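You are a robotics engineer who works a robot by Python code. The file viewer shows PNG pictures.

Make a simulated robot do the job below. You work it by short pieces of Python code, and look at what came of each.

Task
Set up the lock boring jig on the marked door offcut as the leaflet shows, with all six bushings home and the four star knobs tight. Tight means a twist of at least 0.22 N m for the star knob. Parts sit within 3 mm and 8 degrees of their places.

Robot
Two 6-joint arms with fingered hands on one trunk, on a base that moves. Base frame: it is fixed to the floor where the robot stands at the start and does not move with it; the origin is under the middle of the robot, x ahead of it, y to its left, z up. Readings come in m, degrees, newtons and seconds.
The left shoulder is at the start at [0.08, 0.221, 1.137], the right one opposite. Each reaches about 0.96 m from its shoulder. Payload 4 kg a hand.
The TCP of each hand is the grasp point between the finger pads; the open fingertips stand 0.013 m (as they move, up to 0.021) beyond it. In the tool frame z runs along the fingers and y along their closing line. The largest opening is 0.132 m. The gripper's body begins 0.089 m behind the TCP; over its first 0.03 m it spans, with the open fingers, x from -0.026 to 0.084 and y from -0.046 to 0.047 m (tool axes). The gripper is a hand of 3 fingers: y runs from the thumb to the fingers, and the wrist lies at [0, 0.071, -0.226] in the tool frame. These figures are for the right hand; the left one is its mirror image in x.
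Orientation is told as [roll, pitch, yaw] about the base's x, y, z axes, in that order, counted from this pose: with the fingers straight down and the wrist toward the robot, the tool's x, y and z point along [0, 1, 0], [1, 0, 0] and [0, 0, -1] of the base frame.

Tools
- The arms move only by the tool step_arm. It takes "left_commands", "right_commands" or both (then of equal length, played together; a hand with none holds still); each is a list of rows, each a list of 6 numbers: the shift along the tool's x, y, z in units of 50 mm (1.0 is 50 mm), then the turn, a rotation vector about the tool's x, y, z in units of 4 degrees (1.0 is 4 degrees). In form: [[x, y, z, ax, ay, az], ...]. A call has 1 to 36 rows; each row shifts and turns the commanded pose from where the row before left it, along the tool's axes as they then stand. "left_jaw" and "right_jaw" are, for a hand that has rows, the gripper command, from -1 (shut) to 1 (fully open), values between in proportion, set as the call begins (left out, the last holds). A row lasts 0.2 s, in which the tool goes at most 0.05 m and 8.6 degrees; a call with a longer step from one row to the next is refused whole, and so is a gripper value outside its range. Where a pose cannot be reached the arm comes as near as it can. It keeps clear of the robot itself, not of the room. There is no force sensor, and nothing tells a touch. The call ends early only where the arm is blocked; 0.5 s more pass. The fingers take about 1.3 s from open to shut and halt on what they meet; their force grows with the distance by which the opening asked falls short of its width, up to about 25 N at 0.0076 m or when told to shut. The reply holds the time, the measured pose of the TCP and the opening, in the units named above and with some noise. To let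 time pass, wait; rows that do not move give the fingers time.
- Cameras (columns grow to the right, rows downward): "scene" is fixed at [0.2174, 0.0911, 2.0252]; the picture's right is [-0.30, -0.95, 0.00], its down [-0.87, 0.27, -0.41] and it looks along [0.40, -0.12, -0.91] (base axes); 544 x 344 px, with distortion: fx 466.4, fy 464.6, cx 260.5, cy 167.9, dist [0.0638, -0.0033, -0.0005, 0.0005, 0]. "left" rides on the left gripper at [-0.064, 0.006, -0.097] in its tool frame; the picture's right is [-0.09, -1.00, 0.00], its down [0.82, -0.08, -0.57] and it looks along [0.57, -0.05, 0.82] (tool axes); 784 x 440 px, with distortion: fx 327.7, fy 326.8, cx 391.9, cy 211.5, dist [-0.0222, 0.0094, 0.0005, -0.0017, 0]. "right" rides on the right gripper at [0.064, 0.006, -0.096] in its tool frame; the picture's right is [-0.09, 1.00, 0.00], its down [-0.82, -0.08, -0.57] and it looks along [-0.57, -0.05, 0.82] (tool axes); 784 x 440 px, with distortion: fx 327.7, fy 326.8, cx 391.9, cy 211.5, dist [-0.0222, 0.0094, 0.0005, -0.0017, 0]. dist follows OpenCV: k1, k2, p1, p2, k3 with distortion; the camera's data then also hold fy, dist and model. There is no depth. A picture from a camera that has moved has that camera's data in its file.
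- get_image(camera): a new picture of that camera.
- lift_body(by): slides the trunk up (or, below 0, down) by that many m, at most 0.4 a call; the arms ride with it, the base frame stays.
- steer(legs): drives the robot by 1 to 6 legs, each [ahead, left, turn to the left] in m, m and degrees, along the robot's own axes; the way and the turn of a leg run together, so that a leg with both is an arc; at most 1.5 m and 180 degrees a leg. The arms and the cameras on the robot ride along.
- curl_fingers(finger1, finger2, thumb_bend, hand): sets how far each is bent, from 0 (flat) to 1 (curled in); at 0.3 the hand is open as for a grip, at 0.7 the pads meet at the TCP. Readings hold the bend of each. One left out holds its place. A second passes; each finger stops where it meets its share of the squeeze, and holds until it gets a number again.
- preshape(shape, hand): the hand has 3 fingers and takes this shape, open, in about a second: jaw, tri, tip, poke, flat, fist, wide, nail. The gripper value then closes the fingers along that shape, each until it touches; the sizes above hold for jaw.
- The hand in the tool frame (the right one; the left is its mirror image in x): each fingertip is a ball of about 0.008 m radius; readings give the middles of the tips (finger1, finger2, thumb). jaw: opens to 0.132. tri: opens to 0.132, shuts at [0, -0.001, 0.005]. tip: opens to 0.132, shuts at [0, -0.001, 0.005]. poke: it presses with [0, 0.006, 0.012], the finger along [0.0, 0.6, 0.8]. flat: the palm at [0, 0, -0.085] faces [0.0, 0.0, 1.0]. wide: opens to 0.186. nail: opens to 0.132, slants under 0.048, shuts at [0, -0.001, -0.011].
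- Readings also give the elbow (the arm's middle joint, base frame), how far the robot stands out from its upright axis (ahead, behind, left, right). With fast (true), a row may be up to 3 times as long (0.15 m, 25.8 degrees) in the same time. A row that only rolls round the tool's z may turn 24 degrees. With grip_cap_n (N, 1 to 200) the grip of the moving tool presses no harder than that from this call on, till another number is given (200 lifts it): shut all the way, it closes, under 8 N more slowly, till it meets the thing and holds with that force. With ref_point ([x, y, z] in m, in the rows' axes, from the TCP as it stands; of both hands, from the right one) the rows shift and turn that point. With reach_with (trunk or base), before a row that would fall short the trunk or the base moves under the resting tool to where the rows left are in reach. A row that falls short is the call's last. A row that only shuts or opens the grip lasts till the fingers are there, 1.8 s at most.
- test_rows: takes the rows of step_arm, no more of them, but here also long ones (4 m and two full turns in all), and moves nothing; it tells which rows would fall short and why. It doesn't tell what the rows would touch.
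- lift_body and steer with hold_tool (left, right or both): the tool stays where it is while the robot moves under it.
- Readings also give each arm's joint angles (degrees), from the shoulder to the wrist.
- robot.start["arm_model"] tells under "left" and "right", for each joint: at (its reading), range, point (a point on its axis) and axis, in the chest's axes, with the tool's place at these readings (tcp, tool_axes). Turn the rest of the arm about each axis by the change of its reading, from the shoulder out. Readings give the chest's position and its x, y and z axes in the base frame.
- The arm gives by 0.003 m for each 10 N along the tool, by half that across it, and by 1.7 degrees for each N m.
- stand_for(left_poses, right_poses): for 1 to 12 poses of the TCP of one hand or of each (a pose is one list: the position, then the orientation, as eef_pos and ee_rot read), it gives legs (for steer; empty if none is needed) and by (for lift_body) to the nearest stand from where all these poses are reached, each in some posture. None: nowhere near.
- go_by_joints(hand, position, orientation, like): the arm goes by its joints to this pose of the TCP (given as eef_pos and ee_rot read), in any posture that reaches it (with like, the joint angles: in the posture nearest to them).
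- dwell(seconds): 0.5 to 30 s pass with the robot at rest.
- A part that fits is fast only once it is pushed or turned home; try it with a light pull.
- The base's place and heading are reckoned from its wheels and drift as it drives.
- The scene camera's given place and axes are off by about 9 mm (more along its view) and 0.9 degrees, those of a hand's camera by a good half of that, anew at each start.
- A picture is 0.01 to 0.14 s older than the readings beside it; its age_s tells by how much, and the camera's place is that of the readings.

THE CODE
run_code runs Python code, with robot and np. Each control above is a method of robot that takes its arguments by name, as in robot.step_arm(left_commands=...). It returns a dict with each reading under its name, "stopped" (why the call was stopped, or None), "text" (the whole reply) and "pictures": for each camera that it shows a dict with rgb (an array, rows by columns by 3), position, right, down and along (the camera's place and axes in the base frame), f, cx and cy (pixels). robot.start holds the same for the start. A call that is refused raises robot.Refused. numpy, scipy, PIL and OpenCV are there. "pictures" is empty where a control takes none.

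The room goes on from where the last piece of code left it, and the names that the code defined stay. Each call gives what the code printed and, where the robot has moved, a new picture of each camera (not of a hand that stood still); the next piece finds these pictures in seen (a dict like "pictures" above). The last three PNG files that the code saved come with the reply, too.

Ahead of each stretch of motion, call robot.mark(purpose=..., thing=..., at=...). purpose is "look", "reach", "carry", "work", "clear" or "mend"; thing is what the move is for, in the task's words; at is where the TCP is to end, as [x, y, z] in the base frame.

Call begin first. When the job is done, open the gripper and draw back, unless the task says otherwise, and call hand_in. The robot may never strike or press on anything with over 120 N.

Request:
begin()

```text
The code runs in /workdir/runs/start0.
time: 0.0
left_eef_pos: [0.5325, 0.6869, 0.7474]
left_ee_rot: [21.5, -19.6, -3.8]
left_width: 0.1317
left_shape: jaw
left_bend: [0.3, 0.3, 0.3]
left_fingertips: [[-0.0122, 0.0739, 0.0049], [0.0125, 0.0737, 0.0047], [0.0, -0.0752, 0.0035]]
left_joint angles: [41.0, 37.2, 0.0, 77.6, -30.4, -115.3, -47.0]
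left_elbow: [0.2742, 0.3887, 0.8623]
right_eef_pos: [0.2345, -0.2457, 1.1939]
right_ee_rot: [-0.1, 0.1, -0.1]
right_width: 0.1319
right_shape: jaw
right_bend: [0.3, 0.3, 0.3]
right_fingertips: [[0.0127, 0.0743, 0.0049], [-0.0122, 0.0737, 0.0046], [0.0003, -0.0739, 0.0035]]
right_joint angles: [6.8, 80.4, 0.0, 132.4, 4.5, 107.4, -3.8]
right_elbow: [0.4525, -0.2648, 1.1118]
trunk travel left (down, up): [-0.39, 0.45]
robot x, y, heading: [0.0007, -0.0019, 0.3]
stands out: [0.616, 0.29, 0.706, 0.319]
chest position: [0.004, 0.001, 1.1378]
chest axes: [[1.0, 0.0, -0.0029], [0.0, 1.0, -0.0009], [0.0029, 0.0009, 1.0]]
at 0 s; pictures: scene, right, left
```

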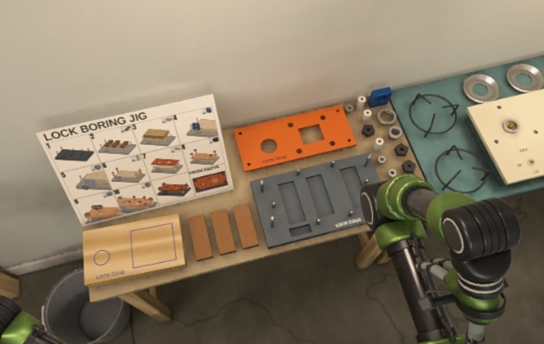

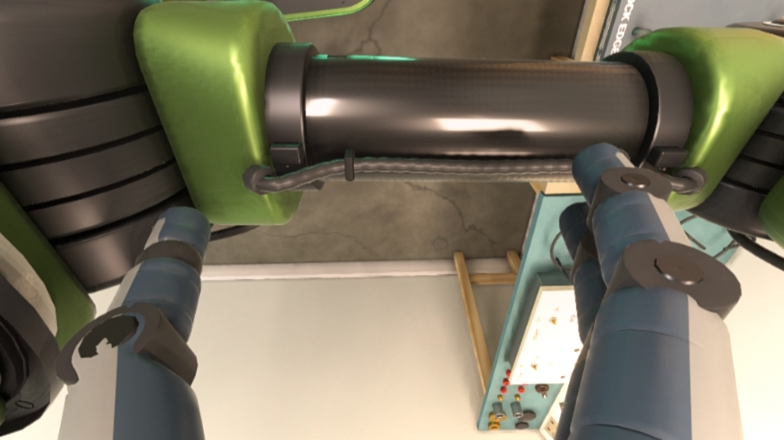

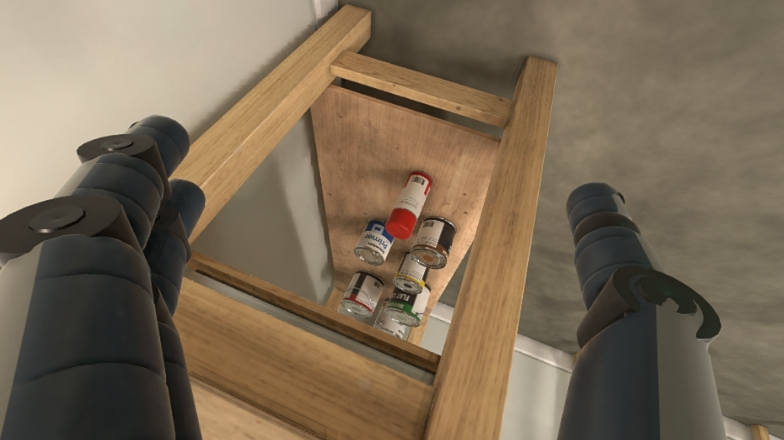

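```python
from PIL import Image
import cv2
s=robot.start
print(s.keys())
p=s['pictures']['scene']
print({k:v for k,v in p.items() if k!='rgb'})
im=Image.fromarray(p['rgb'])
im.crop((25,85,245,235)).resize((1320,900),Image.LANCZOS).save('a.png')
im.crop((225,75,435,255)).resize((1260,1080),Image.LANCZOS).save('b.png')
im.crop((70,190,280,310)).resize((1260,720),Image.LANCZOS).save('c.png')
print(s['arm_model'])
print(s['text'])
```

```text
dict_keys(['stopped', 'text', 'time', 'left_eef_pos', 'left_ee_rot', 'left_width', 'left_shape', 'left_bend', 'left_fingertips', 'left_joint angles', 'left_elbow', 'right_eef_pos', 'right_ee_rot', 'right_width', 'right_shape', 'right_bend', 'right_fingertips', 'right_joint angles', 'right_elbow', 'trunk travel left (down, up)', 'robot x, y, heading', 'stands out', 'chest position', 'chest axes', 'pictures', 'arm_model'])
{'position': array([0.2174, 0.0911, 2.0252]), 'right': array([-0.2997, -0.954 ,  0.    ]), 'down': array([-0.868 ,  0.2727, -0.415 ]), 'along': array([ 0.3959, -0.1244, -0.9098]), 'f': 466.4, 'cx': 260.5, 'cy': 167.9, 'fy': 464.6, 'dist': array([ 0.0638, -0.0033, -0.0005,  0.0005,  0.    ]), 'model': 'radial', 'age_s': 0.038}
{'left': {'at': [40.99, 37.22, 0.0, 77.57, -30.36, -115.31, -46.97], 'range': [[-107.0, 107.0], [-66.0, 124.0], [0.0, 0.0], [2.0, 147.0], [-164.0, 164.0], [-115.0, 115.0], [-172.0, 172.0]], 'point': [[0.0764, 0.2197, 0.1042], [0.0767, 0.2198, 0.0006], [0.1284, 0.2645, -0.0888], [0.2715, 0.3887, -0.2744], [0.3585, 0.4643, -0.2626], [0.5176, 0.6027, -0.1645], [0.4936, 0.6241, -0.2266]], 'axis': [[-0.0029, -0.0009, 1.0], [0.656, -0.7548, 0.0012], [0.0, 0.0, 0.0], [0.656, -0.7548, 0.0012], [-0.684, -0.5951, -0.4219], [0.7273, -0.5119, -0.4572], [0.3431, -0.3057, 0.8882]], 'slides': [False, False, False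, False, False, False, False], 'tcp': [0.5279, 0.6852, -0.3858], 'tool_axes': [[-0.0618, 0.9362, 0.3461], [0.9385, -0.0635, 0.3393], [0.3396, 0.3458, -0.8747]]}, 'right': {'at': [6.75, 80.4, 0.0, 132.45, 4.54, 107.41, -3.83], 'range': [[-107.0, 107.0], [-66.0, 124.0], [0.0, 0.0], [2.0, 147.0], [-164.0, 164.0], [-115.0, 115.0], [-172.0, 172.0]], 'point': [[0.0764, -0.222, 0.1038], [0.0767, -0.2219, 0.0002], [0.1869, -0.2349, -0.0183], [0.4503, -0.2661, -0.0239], [0.4227, -0.263, 0.0885], [0.2968, -0.2483, 0.2836], [0.2521, -0.2483, 0.2297]], 'axis': [[0.0029, 0.0009, -1.0], [-0.1176, -0.9931, -0.0013], [0.0, 0.0, 0.0], [-0.1176, -0.9931, -0.0013], [-0.541, 0.063, 0.8387], [-0.0513, -0.9978, 0.0419], [-0.6391, 0.0005, -0.7691]], 'slides': [False, False, False, False, False, False, False], 'tcp': [0.2272, -0.2481, 0.0576], 'tool_axes': [[-0.0002, 1.0, 0.0008], [1.0, 0.0002, 0.0048], [0.0048, 0.0008, -1.0]]}}
time: 0.0
left_eef_pos: [0.5325, 0.6869, 0.7474]
left_ee_rot: [21.5, -19.6, -3.8]
left_width: 0.1317
left_shape: jaw
left_bend: [0.3, 0.3, 0.3]
left_fingertips: [[-0.0122, 0.0739, 0.0049], [0.0125, 0.0737, 0.0047], [0.0, -0.0752, 0.0035]]
left_joint angles: [41.0, 37.2, 0.0, 77.6, -30.4, -115.3, -47.0]
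left_elbow: [0.2742, 0.3887, 0.8623]
right_eef_pos: [0.2345, -0.2457, 1.1939]
right_ee_rot: [-0.1, 0.1, -0.1]
right_width: 0.1319
right_shape: jaw
right_bend: [0.3, 0.3, 0.3]
right_fingertips: [[0.0127, 0.0743, 0.0049], [-0.0122, 0.0737, 0.0046], [0.0003, -0.0739, 0.0035]]
right_joint angles: [6.8, 80.4, 0.0, 132.4, 4.5, 107.4, -3.8]
right_elbow: [0.4525, -0.2648, 1.1118]
trunk travel left (down, up): [-0.39, 0.45]
robot x, y, heading: [0.0007, -0.0019, 0.3]
stands out: [0.616, 0.29, 0.706, 0.319]
chest position: [0.004, 0.001, 1.1378]
chest axes: [[1.0, 0.0, -0.0029], [0.0, 1.0, -0.0009], [0.0029, 0.0009, 1.0]]
at 0 s; pictures: a.png, b.png, c.png
```

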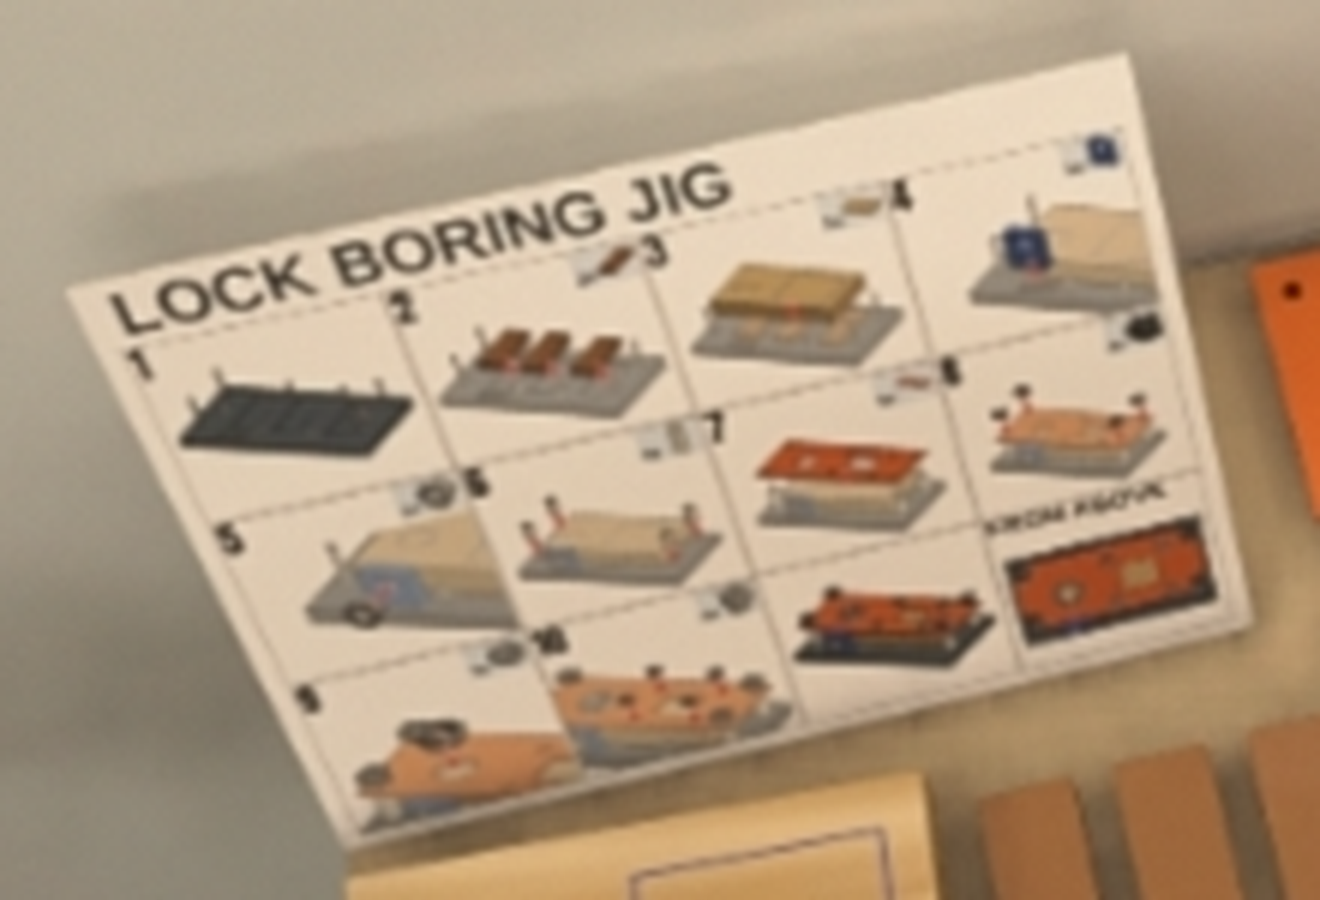

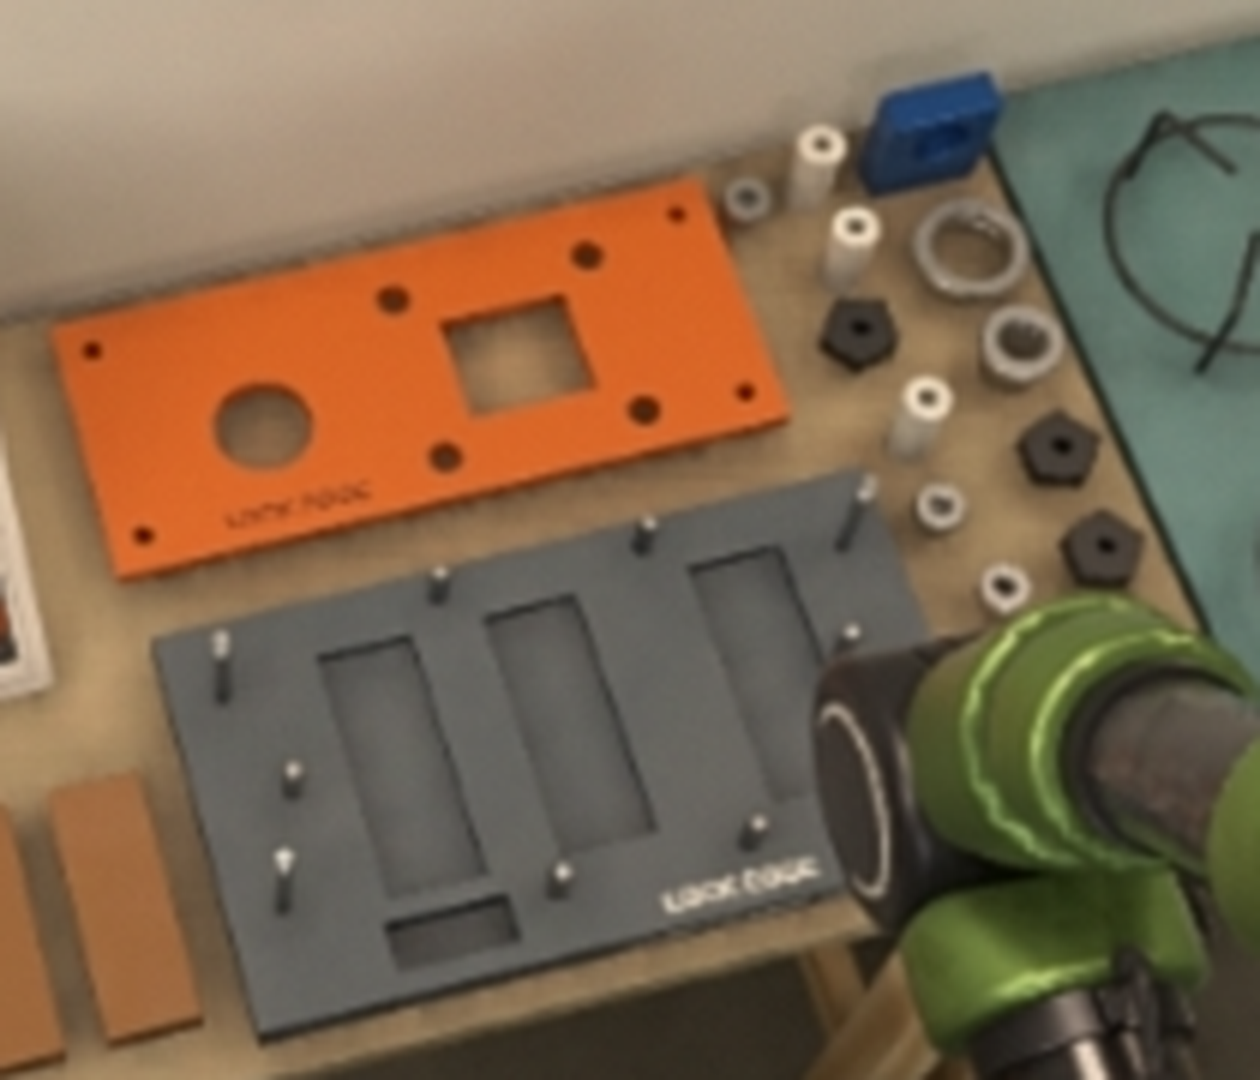

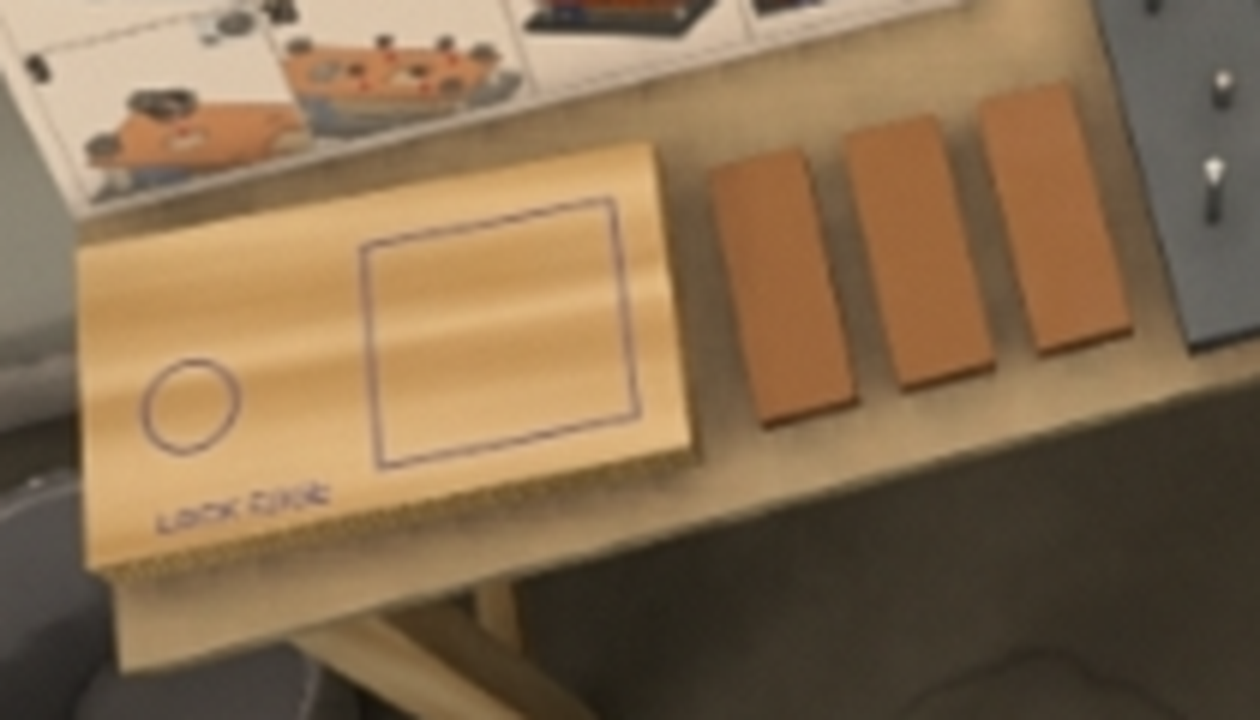

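```python
import numpy as np, cv2, pickle, time
from PIL import Image, ImageDraw
from scipy.spatial.transform import Rotation as Rot, Slerp
np.set_printoptions(precision=4,suppress=True,linewidth=150)
R0=np.array([[0,1,0],[1,0,0],[0,0,-1.]]).T
def rpy2R(r): return Rot.from_euler('xyz',r,degrees=True).as_matrix()@R0
def R2rpy(R): return Rot.from_matrix(R@R0.T).as_euler('xyz',degrees=True)
def Kof(p): return np.array([[p['f'],0,p['cx']],[0,p.get('fy',p['f']),p['cy']],[0,0,1.]])
def Rc(p):
    M=np.array([p['right'],p['down'],p['along']],float).T
    u,s,vt=np.linalg.svd(M); return u@vt
def ray(p,uv):
    uv=np.array(uv,float).reshape(-1,1,2)
    n=cv2.undistortPoints(uv,Kof(p),np.array(p['dist'],float)).reshape(-1,2)
    d=np.c_[n,np.ones(len(n))]@Rc(p).T
    return d/np.linalg.norm(d,axis=1,keepdims=True)
def onz(p,uv,z):
    d=ray(p,uv); o=np.array(p['position'])
    return (o+d*((z-o[2])/d[:,2])[:,None]).squeeze()
def proj(p,X):
    X=np.array(X,float).reshape(-1,3)
    Y=(X-np.array(p['position']))@Rc(p)
    uv,_=cv2.projectPoints(Y,np.zeros(3),np.zeros(3),Kof(p),np.array(p['dist'],float))
    return uv.reshape(-1,2).squeeze()
def tri(obs):
    A=np.zeros((3,3));b=np.zeros(3)
    for p,uv in obs:
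        d=ray(p,uv)[0];M=np.eye(3)-np.outer(d,d);A+=M;b+=M@np.array(p['position'])
    X=np.linalg.solve(A,b)
    return X,[np.round(proj(p,X)-np.array(uv),1) for p,uv in obs]
def crop(p,box,k,name,grid=None):
    rgb=p['rgb'] if isinstance(p,dict) else p
    x0,y0,x1,y1=box
    im=Image.fromarray(np.clip(rgb,0,255).astype(np.uint8)).crop(box).resize((int((x1-x0)*k),int((y1-y0)*k)),Image.BICUBIC)
    if grid:
        d=ImageDraw.Draw(im)
        for x in range((x0//grid+1)*grid,x1,grid):
            X=(x-x0+.5)*k; d.line([(X,0),(X,8)],fill=(255,0,0)); d.text((X+2,8),str(x),fill=(255,0,0))
        for y in range((y0//grid+1)*grid,y1,grid):
            Y=(y-y0+.5)*k; d.line([(0,Y),(8,Y)],fill=(255,0,0)); d.text((10,Y-5),str(y),fill=(255,0,0))
    im.save(name)
def snap(cam,n=4):
    ps=[]
    for i in range(n):
        r=robot.get_image(camera=cam); ps.append(r['pictures'][cam])
    p=dict(ps[0]); p['rgb']=np.mean([q['rgb'].astype(float) for q in ps],0).round().astype(np.uint8)
    for k in ['position','right','down','along']:
        p[k]=np.mean([q[k] for q in ps],0)
    return p
r=robot.get_image(camera='scene'); print(r.keys()); print(r['text'])
S0=snap('scene',8); Rr0=snap('right',3); L0=snap('left',3)
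crop(S0,(25,85,245,235),6,'a.png',20)
crop(S0,(225,75,435,255),6,'b.png',20)
crop(Rr0,(520,0,784,260),4,'c.png',20)
print({k:v for k,v in Rr0.items() if k!='rgb'})
print(robot.get_image(camera='scene')['text'])
```

```text
dict_keys(['stopped', 'text', 'taken', 'pictures'])
taken
{'position': array([ 0.24  , -0.1811,  1.2892]), 'right': array([ 0.9957, -0.0924,  0.0003]), 'down': array([-0.0758, -0.814 ,  0.5759]), 'along': array([-0.053 , -0.5735, -0.8175]), 'f': 327.7, 'cx': 391.9, 'cy': 211.5, 'fy': 326.8, 'dist': array([-0.0222,  0.0094,  0.0005, -0.0017,  0.    ]), 'model': 'radial', 'age_s': 0.047}
taken
at 0 s; pictures: a.png, b.png, c.png
```

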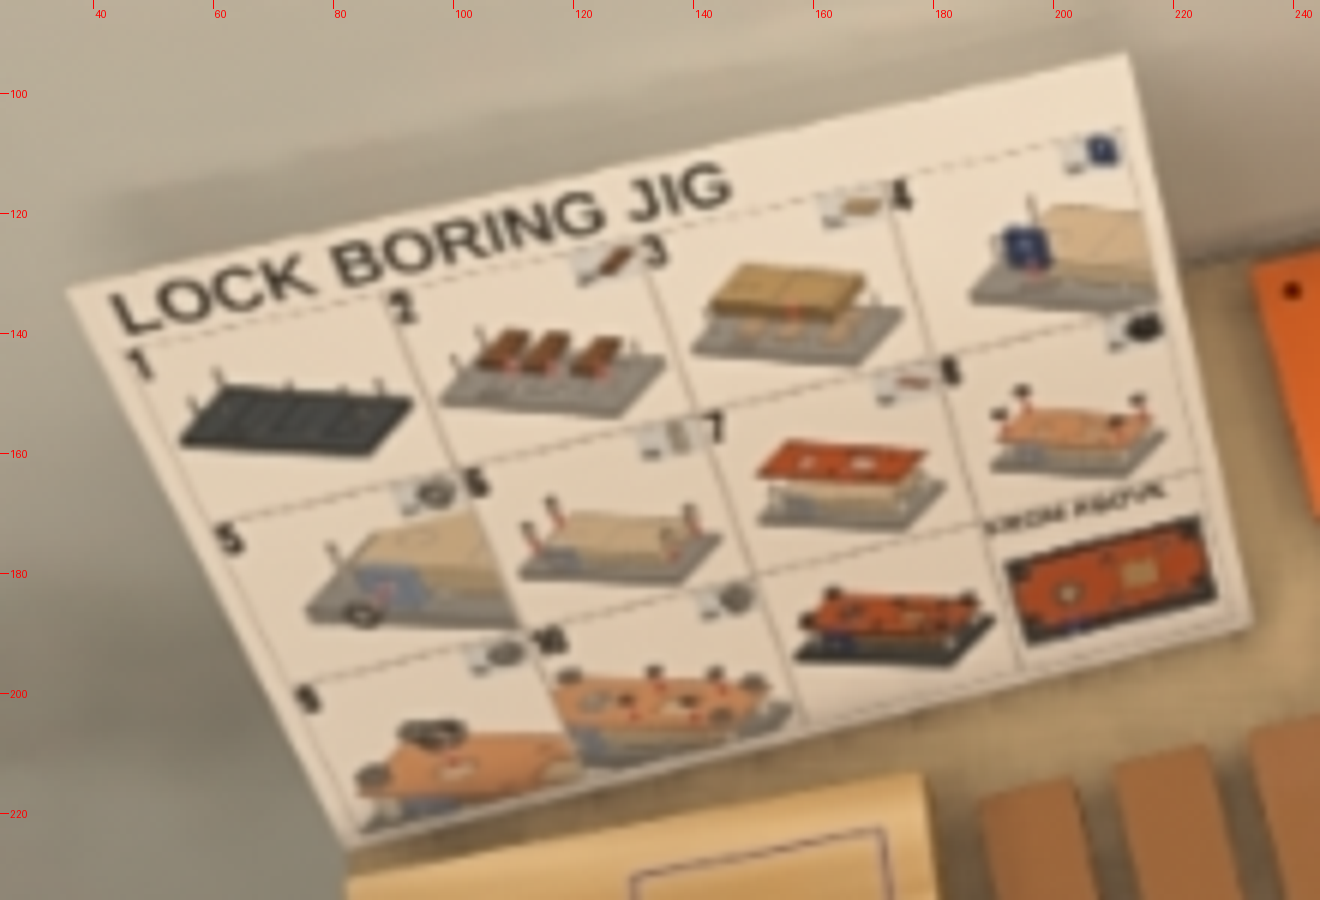

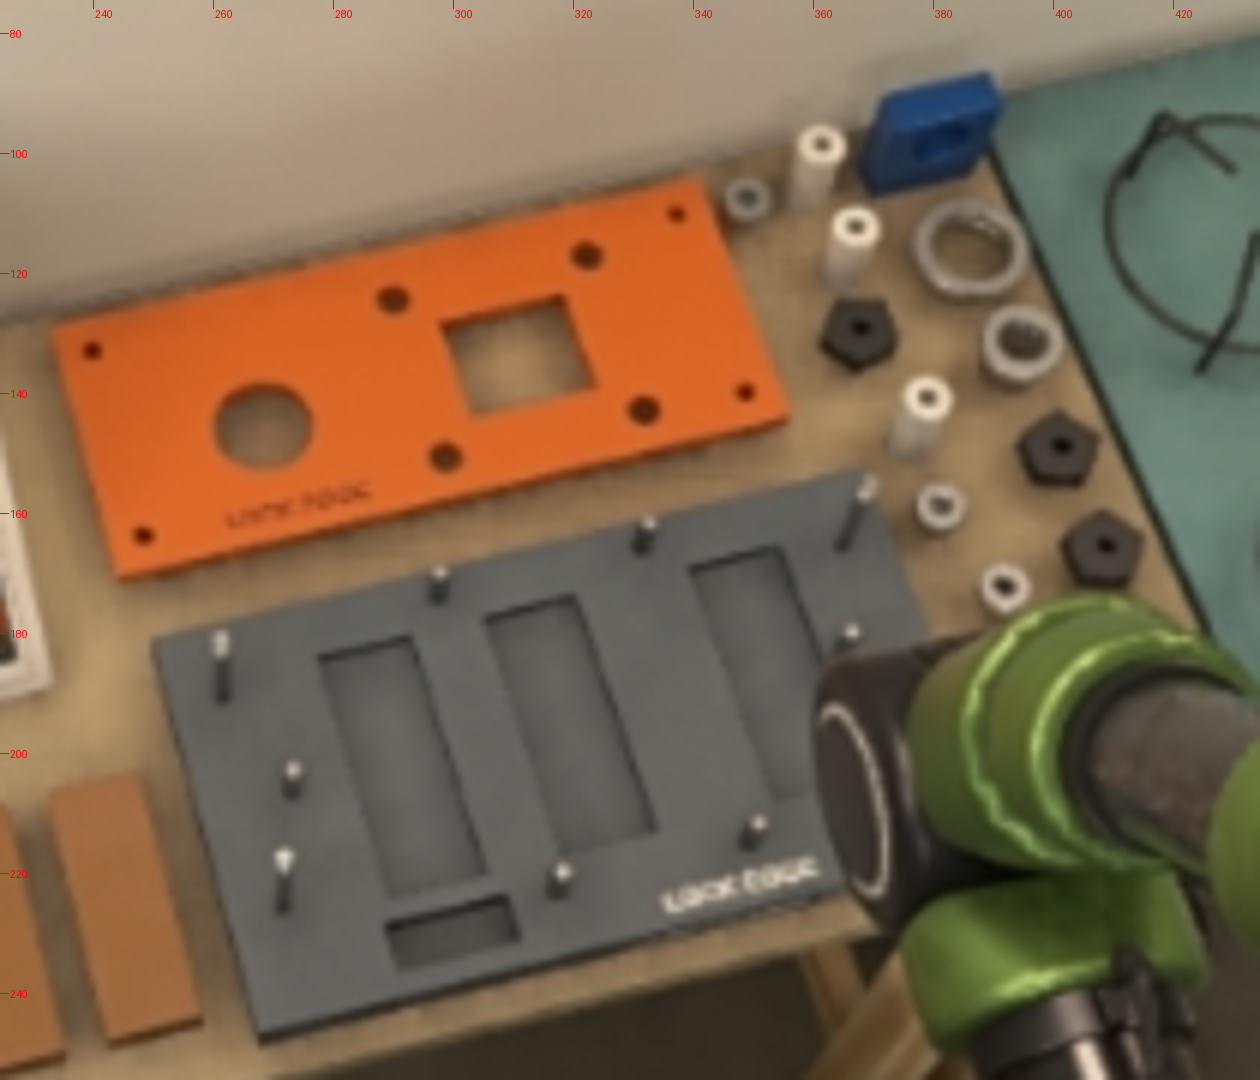

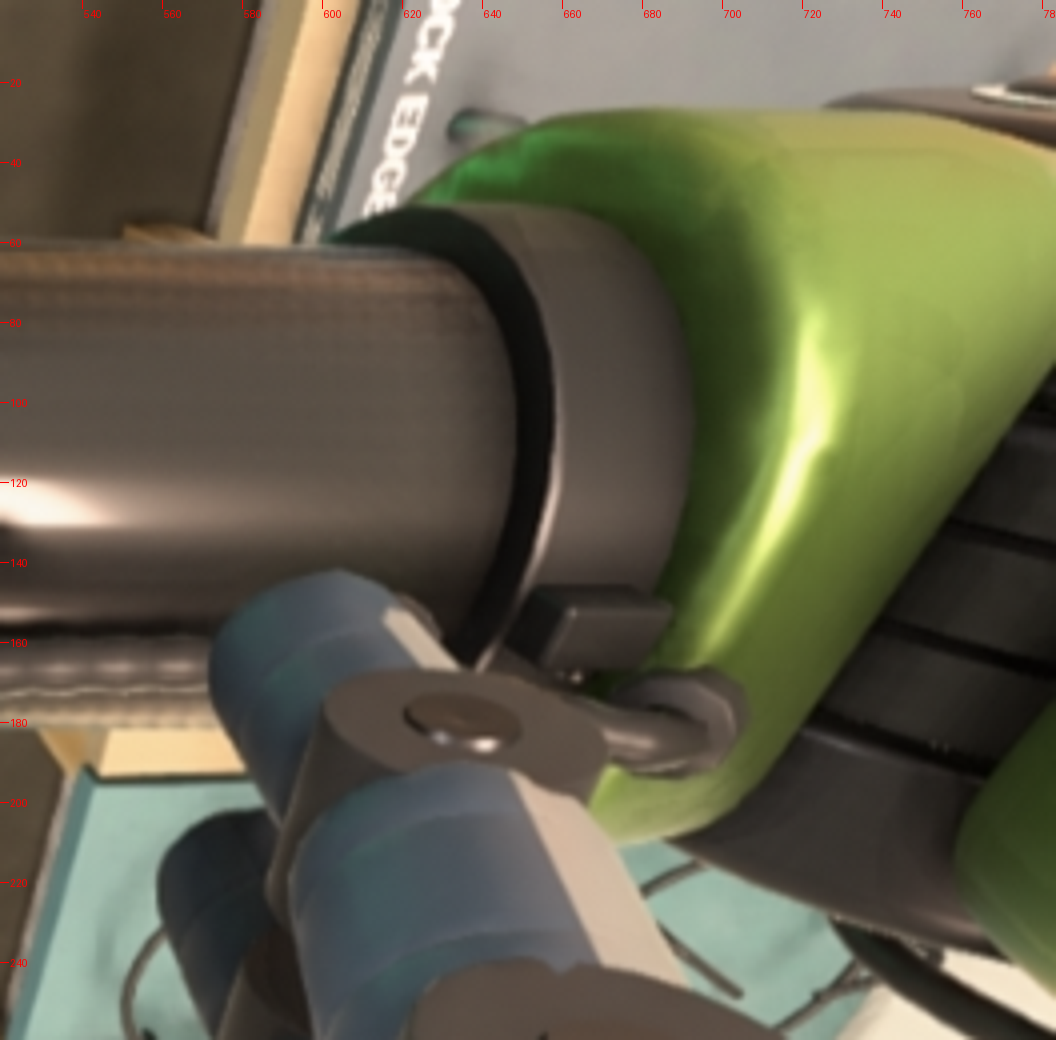

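```python
print(tri([(Rr0,(635,31.5)),(S0,(350,214))]))
print(tri([(Rr0,(623.5,22)),(S0,(347.5,222))]))
for zt in [0.85,0.9]:
  print(zt)
  for n,uv in dict(baseFL=(268,246.5),baseBL=(250,181),baseBR=(368,152),tblFL=(90,302),tblBR=(388,95),pad1=(196,238),pad2=(222,232),pad3=(245,225),doorFL=(85,285),doorFR=(185,264),doorBR=(179,214),doorBL=(82,231),leafBL=(82,226),leafBR=(233,188),orBL=(233,128),orFL=(244,170),orFR=(356,143),orBR=(341,104),blue=(378,104),ring=(386,116),knob3=(408,166)).items():
    print(n,onz(S0,uv,zt))
crop(L0,(0,0,784,440),1.6,'a.png',50)
```

```text
(array([ 0.5312, -0.2558,  0.8424]), [array([0.2, 1.1]), array([-0.4,  0.3])])
(array([ 0.5131, -0.2427,  0.8426]), [array([-0.1, -0.3]), array([ 0.1, -0.1])])
0.85
baseFL [ 0.5106 -0.0212  0.85  ]
baseBL [ 0.6997 -0.0303  0.85  ]
baseBR [ 0.6854 -0.3717  0.85  ]
tblFL [0.5108 0.4315 0.85  ]
tblBR [ 0.8428 -0.5011  0.85  ]
pad1 [0.588  0.1495 0.85  ]
pad2 [0.5832 0.0812 0.85  ]
pad3 [0.5835 0.0187 0.85  ]
doorFL [0.5551 0.4372 0.85  ]
doorFR [0.5308 0.1922 0.85  ]
doorBR [0.6651 0.1763 0.85  ]
doorBL [0.6953 0.4245 0.85  ]
leafBL [0.7088 0.4226 0.85  ]
leafBR [0.6937 0.0197 0.85  ]
orBL [ 0.8735 -0.032   0.85  ]
orFL [ 0.7364 -0.0241  0.85  ]
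orFR [ 0.7219 -0.3507  0.85  ]
orBR [ 0.8558 -0.3579  0.85  ]
blue [ 0.8229 -0.4608  0.85  ]
ring [ 0.7781 -0.4666  0.85  ]
knob3 [ 0.6124 -0.4591  0.85  ]
0.9
baseFL [ 0.4981 -0.0164  0.9   ]
baseBL [ 0.6792 -0.0252  0.9   ]
baseBR [ 0.6655 -0.352   0.9   ]
tblFL [0.4983 0.4171 0.9   ]
tblBR [ 0.8162 -0.4759  0.9   ]
pad1 [0.5722 0.147  0.9   ]
pad2 [0.5677 0.0816 0.9   ]
pad3 [0.5679 0.0217 0.9   ]
doorFL [0.5407 0.4224 0.9   ]
doorFR [0.5174 0.1879 0.9   ]
doorBR [0.646  0.1727 0.9   ]
doorBL [0.675  0.4104 0.9   ]
leafBL [0.6879 0.4085 0.9   ]
leafBR [0.6735 0.0228 0.9   ]
orBL [ 0.8456 -0.0268  0.9   ]
orFL [ 0.7143 -0.0192  0.9   ]
orFR [ 0.7005 -0.3319  0.9   ]
orBR [ 0.8286 -0.3388  0.9   ]
blue [ 0.7971 -0.4374  0.9   ]
ring [ 0.7543 -0.4429  0.9   ]
knob3 [ 0.5956 -0.4357  0.9   ]
at 0 s; pictures: a.png
```

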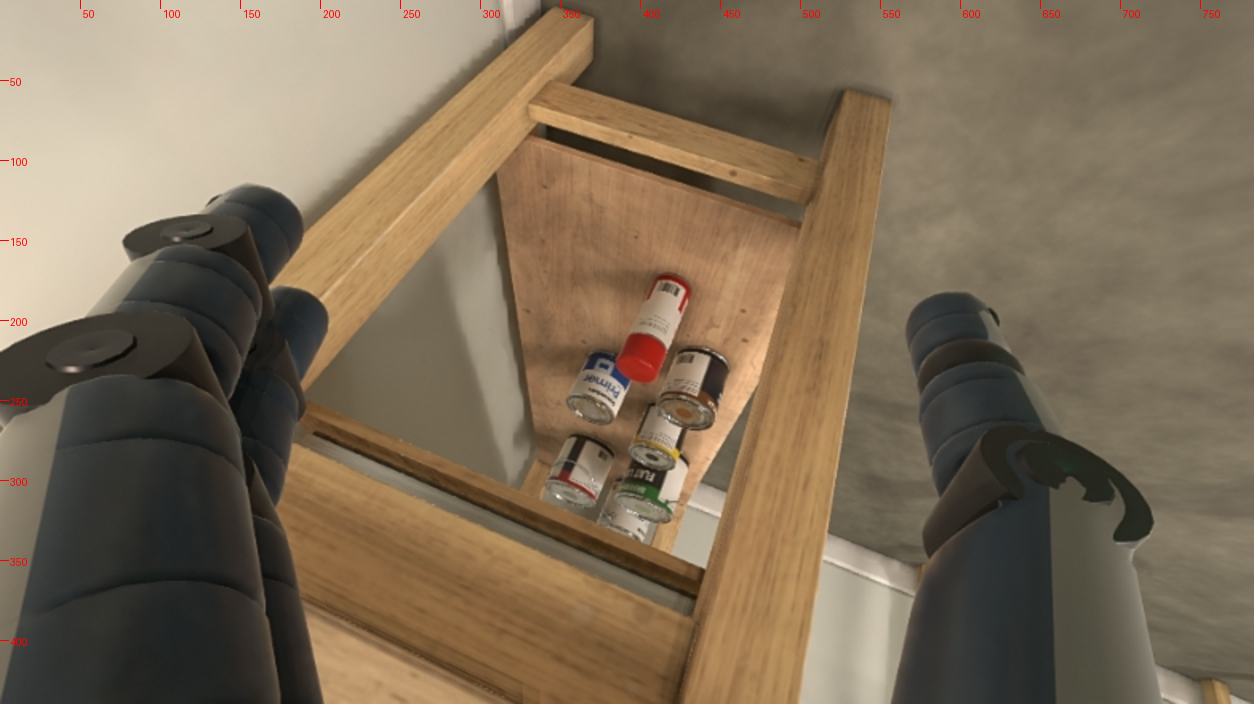

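```python
from scipy.optimize import least_squares
AM=robot.start['arm_model']
IDX=[0,1,3,4,5,6]
def fk(h,q,full=False):
    m=AM[h]; R=np.eye(3); t=np.zeros(3); pts=[]; axs=[]
    for i in IDX:
        a=np.array(m['axis'][i]);a=a/np.linalg.norm(a); p=np.array(m['point'][i])
        pts.append(R@p+t); axs.append(R@a)
        Ri=Rot.from_rotvec(a*np.radians(q[i]-m['at'][i])).as_matrix()
        t=t+R@(p-Ri@p); R=R@Ri
    T=np.array(m['tool_axes']).T; u,s,vt=np.linalg.svd(T); T=u@vt
    P=R@np.array(m['tcp'])+t
    if full: return P,R@T,np.array(pts),np.array(axs)
    return P,R@T
def ik(h,P,R,q0,it=60):
    q=np.array(q0,float).copy()
    for k in range(it):
        p,r,pts,axs=fk(h,q,True)
        e=np.r_[P-p,0.3*Rot.from_matrix(R@r.T).as_rotvec()]
        if np.linalg.norm(e)<1e-4: return q,True
        J=np.array([np.r_[np.cross(a,p-o),0.3*a] for a,o in zip(axs,pts)]).T
        d=np.linalg.solve(J.T@J+1e-5*np.eye(6),J.T@e)
        d=d*min(1,0.4/np.abs(d).max())
        q[IDX]+=np.degrees(d)
    return q,False
def margin(h,q):
    rg=np.array(AM[h]['range'])[IDX]; x=np.array(q)[IDX]
    return np.minimum(x-rg[:,0],rg[:,1]-x).min()
def wrapq(q):
    q=q.copy()
    for i in (0,4,5,6): q[i]=(q[i]+180)%360-180
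    return q
def iks(h,Pw,R,chest):
    P=np.array(Pw)-np.array(chest); out=[]
    for seed in ([0,40,0,60,0,70,120],[0,40,0,60,0,70,-120],[0,40,0,60,0,90,0]):
        q,ok=ik(h,P,R,seed)
        if ok:
            q=wrapq(q); q2=q.copy(); q2[4]+=180;q2[5]*=-1;q2[6]+=180; q2=wrapq(q2)
            q2,ok2=ik(h,P,R,q2)
            out=[q]+([wrapq(q2)] if ok2 else [])
            break
    out.sort(key=lambda q:-q[5])
    return out
for h in ('left','right'):
    print(h,fk(h,[0,0,0,0,0,0,0],True))
def yawmap(h,P,chest,pitch=0):
    s1=s2=''
    for yaw in range(0,360,10):
        qs=iks(h,P,rpy2R([0,pitch,yaw]),chest)
        s1+='#' if len(qs)>0 and margin(h,qs[0])>2 else '.'
        s2+='#' if len(qs)>1 and margin(h,qs[1])>2 else '.'
    return s1+'  '+s2
print(' '*36+''.join(str((y//10)%10) for y in range(0,360,10)))
for bx,up in [(0.1,0),(0.1,0.15),(0.1,0.3),(0.15,0.4)]:
    ch=[bx,0,1.138+up]
    for h,P in [('left',[0.61,0.31,0.86]),('left',[0.59,0.08,0.84]),('left',[0.6,-0.2,0.87]),('right',[0.6,-0.2,0.87]),('right',[0.83,-0.47,0.87]),('right',[0.55,-0.05,0.9]),('right',[0.67,-0.35,0.9]),('right',[0.8,-0.2,0.84])]:
        print(f'{bx:4} {up:4} {h:5} {str(P):20}',yawmap(h,P,ch))
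```

```text
left (array([ 0.1704,  0.2206, -0.9345]), array([[-0.0001,  0.7641,  0.6451],
       [ 1.    , -0.0004,  0.0007],
       [ 0.0008,  0.6451, -0.7641]]), array([[ 0.0764,  0.2197,  0.1042],
       [ 0.0767,  0.2198,  0.0006],
       [ 0.1157,  0.2202, -0.3743],
       [ 0.0781,  0.2202, -0.4839],
       [ 0.0788,  0.2204, -0.7165],
       [ 0.079 ,  0.2205, -0.7864]]), array([[-0.0029, -0.0009,  1.    ],
       [ 0.0001, -1.    , -0.0009],
       [ 0.0001, -1.    , -0.0009],
       [-0.003 , -0.0009,  1.    ],
       [ 0.0001, -1.    , -0.0008],
       [-0.003 , -0.0008,  1.    ]]))
right (array([ 0.1703, -0.2209, -0.935 ]), array([[ 0.    ,  0.7642,  0.6449],
       [ 1.    , -0.0006,  0.0007],
       [ 0.001 ,  0.6449, -0.7642]]), array([[ 0.0764, -0.222 ,  0.1038],
       [ 0.0767, -0.2219,  0.0002],
       [ 0.1157, -0.2215, -0.3748],
       [ 0.0781, -0.2214, -0.4842],
       [ 0.0788, -0.2212, -0.7169],
       [ 0.079 , -0.2211, -0.7869]]), array([[ 0.0029,  0.0009, -1.    ],
       [-0.0001, -1.    , -0.001 ],
       [-0.0001, -1.    , -0.001 ],
       [ 0.0027,  0.001 , -1.    ],
       [-0.0001, -1.    , -0.001 ],
       [ 0.0028,  0.001 , -1.    ]]))
                                    012345678901234567890123456789012345
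 0.1    0 left  [0.61, 0.31, 0.86]   ....................................  .................#...#..............
 0.1    0 left  [0.59, 0.08, 0.84]   .............#.....#................  .............##...##................
 0.1    0 left  [0.6, -0.2, 0.87]    .......#####.....####...............  .......######..######...............
 0.1    0 right [0.6, -0.2, 0.87]    ....................................  ....................................
 0.1    0 right [0.83, -0.47, 0.87]  ......########.....########.........  ......#########..##########.........
 0.1    0 right [0.55, -0.05, 0.9]   ....................................  ....................................
 0.1    0 right [0.67, -0.35, 0.9]   ..............#....#................  ..............#....#................
 0.1    0 right [0.8, -0.2, 0.84]    ..........######.....######.........  ..........########..#######.........
 0.1 0.15 left  [0.61, 0.31, 0.86]   ............#####.....######........  ............#######..#######........
 0.1 0.15 left  [0.59, 0.08, 0.84]   ........######.....######...........  ........########..#######...........
 0.1 0.15 left  [0.6, -0.2, 0.87]    ....########.....#######............  ....#########..#########............
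 0.1 0.15 right [0.6, -0.2, 0.87]    ...........#####.....#####..........  ...........#######..######..........
 0.1 0.15 right [0.83, -0.47, 0.87]  ........######.....######...........  ........########.########...........
 0.1 0.15 right [0.55, -0.05, 0.9]   ..............#####....#####........  ..............######..######........
 0.1 0.15 right [0.67, -0.35, 0.9]   .........######.....#####...........  .........#######..#######...........
 0.1 0.15 right [0.8, -0.2, 0.84]    .......#########.....#########......  .......###########..##########......
 0.1  0.3 left  [0.61, 0.31, 0.86]   .........#########....#########.....  .........##########.###########.....
 0.1  0.3 left  [0.59, 0.08, 0.84]   .....##########....#########........  .....###########.###########........
 0.1  0.3 left  [0.6, -0.2, 0.87]    ..##########....##########..........  ..###########..###########..........
 0.1  0.3 right [0.6, -0.2, 0.87]    ........#########....########.......  ........##########..#########.......
 0.1  0.3 right [0.83, -0.47, 0.87]  ..............#...#.................  ..............##.##.................
 0.1  0.3 right [0.55, -0.05, 0.9]   ...........########....########.....  ...........#########..#########.....
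 0.1  0.3 right [0.67, -0.35, 0.9]   ......#########....#########........  ......##########..##########........
 0.1  0.3 right [0.8, -0.2, 0.84]    ...........######....######.........  ...........#######.########.........
0.15  0.4 left  [0.61, 0.31, 0.86]   ......############....############..  ......#############.##############..
0.15  0.4 left  [0.59, 0.08, 0.84]   .##############...#############.....  .###############.###############....
0.15  0.4 left  [0.6, -0.2, 0.87]    ....########...########.............  ....#########.#########.............
0.15  0.4 right [0.6, -0.2, 0.87]    ......###########....###########....  ......############.#############....
0.15  0.4 right [0.83, -0.47, 0.87]  ....................................  ....................................
0.15  0.4 right [0.55, -0.05, 0.9]   .........##########....##########...  .........############.###########...
0.15  0.4 right [0.67, -0.35, 0.9]   ...############....###########......  ...#############..############......
0.15  0.4 right [0.8, -0.2, 0.84]    ............#####...#####...........  ............######.######...........
at 0 s; pictures: none, as the robot has not moved
```

```python
print({k:v for k,v in L0.items() if k!='rgb'})
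print('feet',onz(L0,[(527,56),(556,62),(370,10),(370,35),(340,5),(320,25)],0))
for z in (0.7,0.75,0.8):
    print(z,onz(L0,[(420,430),(190,380)],z))
print(ray(L0,[(420,430),(500,430),(190,380),(190,255),(440,357)]))
print(onz(Rr0,[(200,275),(500,280),(480,430),(545,195)],0), onz(Rr0,[(480,430),(545,195)],0.83))
print('bucket',onz(S0,[(45,310),(130,310),(90,270)],0.3))
```

```text
{'position': array([0.5089, 0.5944, 0.8101]), 'right': array([-0.9313, -0.0243, -0.3635]), 'down': array([-0.3118,  0.5689,  0.761 ]), 'along': array([ 0.1883,  0.8221, -0.5374]), 'f': 327.7, 'cx': 391.9, 'cy': 211.5, 'fy': 326.8, 'dist': array([-0.0222,  0.0094,  0.0005, -0.0017,  0.    ]), 'model': 'radial', 'age_s': 0.024}
feet [[0.4704 1.0081 0.    ]
 [0.4036 1.0068 0.    ]
 [0.8738 0.9806 0.    ]
 [0.876  1.0441 0.    ]
 [0.9582 0.9837 0.    ]
 [1.0274 1.0474 0.    ]]
0.7 [[ 0.3079  2.9425  0.7   ]
 [-0.2902 -0.905   0.7   ]]
0.75 [[ 0.3992  1.8761  0.75  ]
 [ 0.0727 -0.2241  0.75  ]]
0.8 [[0.4905 0.8098 0.8   ]
 [0.4356 0.4569 0.8   ]]
[[-0.0852  0.9953 -0.0467]
 [-0.2663  0.9569 -0.1159]
 [ 0.4694  0.8806  0.0647]
 [ 0.6107  0.7715 -0.1782]
 [-0.0803  0.9706 -0.2269]]
[[-0.9537 -1.4202  0.    ]
 [ 0.7236 -1.6169  0.    ]
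 [ 0.7421 -3.6315  0.    ]
 [ 0.8785 -1.0574  0.    ]] [[ 0.4188 -1.4101  0.83  ]
 [ 0.4674 -0.4932  0.83  ]]
bucket [[0.6694 0.7428 0.3   ]
 [0.5774 0.4619 0.3   ]
 [0.7617 0.5743 0.3   ]]
at 0 s; pictures: none, as the robot has not moved
```

```python
def Rtool(yaw,lean=0,side=0):
    # vertical tool with yaw; lean>0: fingers point forward (+x); side>0: fingers point to +y
    return Rot.from_euler('x',side,degrees=True).as_matrix()@Rot.from_euler('y',-lean,degrees=True).as_matrix()@rpy2R([0,0,yaw])
def mg(h,P,R,ch):
    qs=iks(h,P,R,ch)
    return [int(margin(h,q)) for q in qs],[np.round(q[IDX]).astype(int).tolist() for q in qs]
for bx,up in [(0.08,0.25),(0.12,0.3)]:
  ch=[bx,0,1.138+up]; print('---',ch)
  for n,h,P,R in [('pad1','left',[.588,.15,.84],Rtool(87.5)),('pad3','left',[.585,.02,.84],Rtool(87.5)),('pk3','left',[.61,-.295,.85],Rtool(87.5)),
    ('doorpick','left',[.61,.31,.855],Rtool(177.5)),('doorplace','left',[.61,-.2,.87],Rtool(177.5)),
    ('doorpick s-20','left',[.61,.31,.855],Rtool(177.5,0,-20)),('doormid s-20','left',[.61,.15,.95],Rtool(177.5,0,-20)),('doorplace s-20','left',[.61,-.2,.87],Rtool(177.5,0,-20)),
    ('doorpick s20','left',[.61,.31,.855],Rtool(177.5,0,20)),('doormid s20','left',[.61,.15,.95],Rtool(177.5,0,20)),('doorplace s20','left',[.61,-.2,.87],Rtool(177.5,0,20)),
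    ('doorpick','right',[.61,.31,.855],Rtool(177.5)),('doorplace','right',[.61,-.2,.87],Rtool(177.5)),
    ('blue','right',[.84,-.47,.875],Rtool(87.5,20)),('slot','right',[.535,-.1,.885],Rtool(87.5,20)),
    ('ebush','right',[.735,-.47,.85],Rtool(87.5)),('eins','right',[.52,-.1,.875],Rtool(87.5,90)),('eins180','right',[.52,-.1,.875],Rtool(150,90)),('eins0','right',[.52,-.1,.875],Rtool(0,90)),('eins270','right',[.52,-.1,.875],Rtool(270,90)),
    ('orange','right',[.8,-.17,.84],Rtool(87.5)),('orplace','right',[.61,-.17,.9],Rtool(87.5))]:
    print(n,h,*mg(h,P,R,ch))
print(robot.stand_for(right_poses=[[.52,-.1,.875]+R2rpy(Rtool(87.5,90)).tolist()])['text'])
print(robot.stand_for(right_poses=[[.52,-.1,.875]+R2rpy(Rtool(87.5,90)).tolist(),[.84,-.47,.875]+R2rpy(Rtool(87.5,20)).tolist(),[.8,-.17,.84,0,0,87.5],[.61,-.17,.9,0,0,87.5]],left_poses=[[.588,.15,.84,0,0,87.5],[.61,-.295,.85,0,0,87.5]])['text'])
```

```text
--- [0.08, 0, 1.388]
pad1 left [13, 13] [[0, 8, 95, -139, 102, -83], [0, 8, 95, 41, -102, 97]]
pad3 left [22, 24] [[-17, 11, 92, -141, 91, -71], [-17, 11, 92, 39, -91, 109]]
pk3 left [18, 30] [[-44, 48, 33, -145, 57, -61], [-44, 48, 33, 35, -57, 119]]
doorpick left [-4, 8] [[14, 3, 104, -169, 69, -17], [14, 3, 104, 11, -69, 163]]
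doorplace left [12, 40] [[-48, 30, 68, 151, 70, 48], [-48, 30, 68, -29, -70, -132]]
doorpick s-20 left [17, 11] [[24, 6, 98, -147, 74, -20], [24, 6, 98, 33, -74, 160]]
doormid s-20 left [2, -1] [[1, 5, 116, -162, 80, 7], [2, 5, 116, 18, -80, -173]]
doorplace s-20 left [-1, 41] [[-42, 21, 80, 166, 59, 49], [-42, 21, 80, -14, -59, -131]]
doorpick s20 left [-2, 2] [[2, 1, 105, 167, 64, -11], [2, 1, 105, -13, -64, 169]]
doormid s20 left [10, -3] [[-21, 9, 112, 153, 85, 5], [-21, 9, 112, -27, -85, -175]]
doorplace s20 left [26, 39] [[-52, 44, 43, 138, 75, 50], [-52, 44, 43, -42, -75, -130]]
doorpick right [] []
doorplace right [-11, -1] [[-4, 2, 108, 176, 70, 6], [-4, 2, 108, -4, -70, -174]]
blue right [22, 36] [[16, 46, 39, 141, 62, 95], [16, 46, 39, -39, -62, -85]]
slot right [1, 1] [[-32, -2, 113, 133, 113, 114], [-32, -2, 113, -47, -113, -66]]
ebush right [23, 35] [[17, 39, 49, 141, 80, 80], [17, 39, 49, -39, -80, -100]]
eins right [11, 21] [[-55, -18, 90, 93, 94, -160], [-55, -18, 90, -87, -94, 20]]
eins180 right [10, 21] [[-49, -16, 76, 52, 93, 162], [-49, -16, 76, -128, -93, -18]]
eins0 right [27, 37] [[-42, -29, 109, 137, 48, -118], [-42, -29, 109, -43, -48, 62]]
eins270 right [36, 26] [[-20, -30, 97, -42, 30, 128], [-20, -30, 97, 138, -30, -52]]
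orange right [] []
orplace right [-2, -2] [[-15, 16, 95, 136, 117, 89], [-15, 16, 95, -44, -117, -91]]
--- [0.12, 0, 1.438]
pad1 left [18, 18] [[0, 2, 95, -140, 97, -88], [0, 2, 95, 40, -97, 92]]
pad3 left [22, 30] [[-18, 4, 91, -142, 85, -74], [-18, 4, 91, 38, -85, 106]]
pk3 left [19, 31] [[-47, 43, 33, -144, 52, -62], [-47, 43, 33, 36, -52, 118]]
doorpick left [-3, 11] [[15, -4, 103, -167, 61, -20], [15, -4, 103, 13, -61, 160]]
doorplace left [15, 45] [[-51, 25, 67, 149, 67, 54], [-51, 25, 67, -31, -67, -126]]
doorpick s-20 left [19, 18] [[26, 0, 97, -144, 69, -26], [26, 0, 97, 36, -69, 154]]
doormid s-20 left [2, -3] [[2, -4, 117, -161, 72, 4], [2, -4, 117, 19, -72, -176]]
doorplace s-20 left [1, 46] [[-45, 16, 79, 162, 54, 55], [-45, 16, 79, -18, -54, -125]]
doorpick s20 left [-1, 0] [[3, -6, 103, 166, 56, -9], [3, -6, 103, -14, -56, 171]]
doormid s20 left [12, 1] [[-23, 1, 112, 152, 80, 10], [-23, 1, 112, -28, -80, -170]]
doorplace s20 left [27, 38] [[-55, 40, 41, 136, 73, 56], [-55, 40, 41, -44, -73, -124]]
doorpick right [] []
doorplace right [-11, 0] [[-4, -6, 108, 175, 62, 7], [-4, -6, 108, -5, -62, -173]]
blue right [22, 43] [[17, 38, 45, 141, 60, 95], [17, 38, 45, -39, -60, -85]]
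slot right [5, 5] [[-36, -8, 111, 136, 110, 123], [-36, -8, 111, -44, -110, -57]]
ebush right [23, 38] [[18, 32, 53, 140, 76, 81], [18, 32, 53, -40, -76, -99]]
eins right [13, 13] [[-63, -17, 79, 98, 101, -150], [-63, -17, 80, -82, -101, 30]]
eins180 right [6, 9] [[-59, -14, 63, 58, 105, 166], [-59, -14, 63, -122, -105, -14]]
eins0 right [35, 35] [[-52, -30, 101, 127, 49, -100], [-52, -30, 101, -53, -49, 80]]
eins270 right [35, 5] [[-28, -30, 87, -22, 35, 108], [-28, -30, 87, 159, -35, -72]]
orange right [] []
orplace right [1, 1] [[-16, 8, 96, 138, 114, 95], [-16, 8, 96, -42, -114, -85]]
legs: []
by: 0.0
legs: None
by: None
at 0 s; pictures: scene
```

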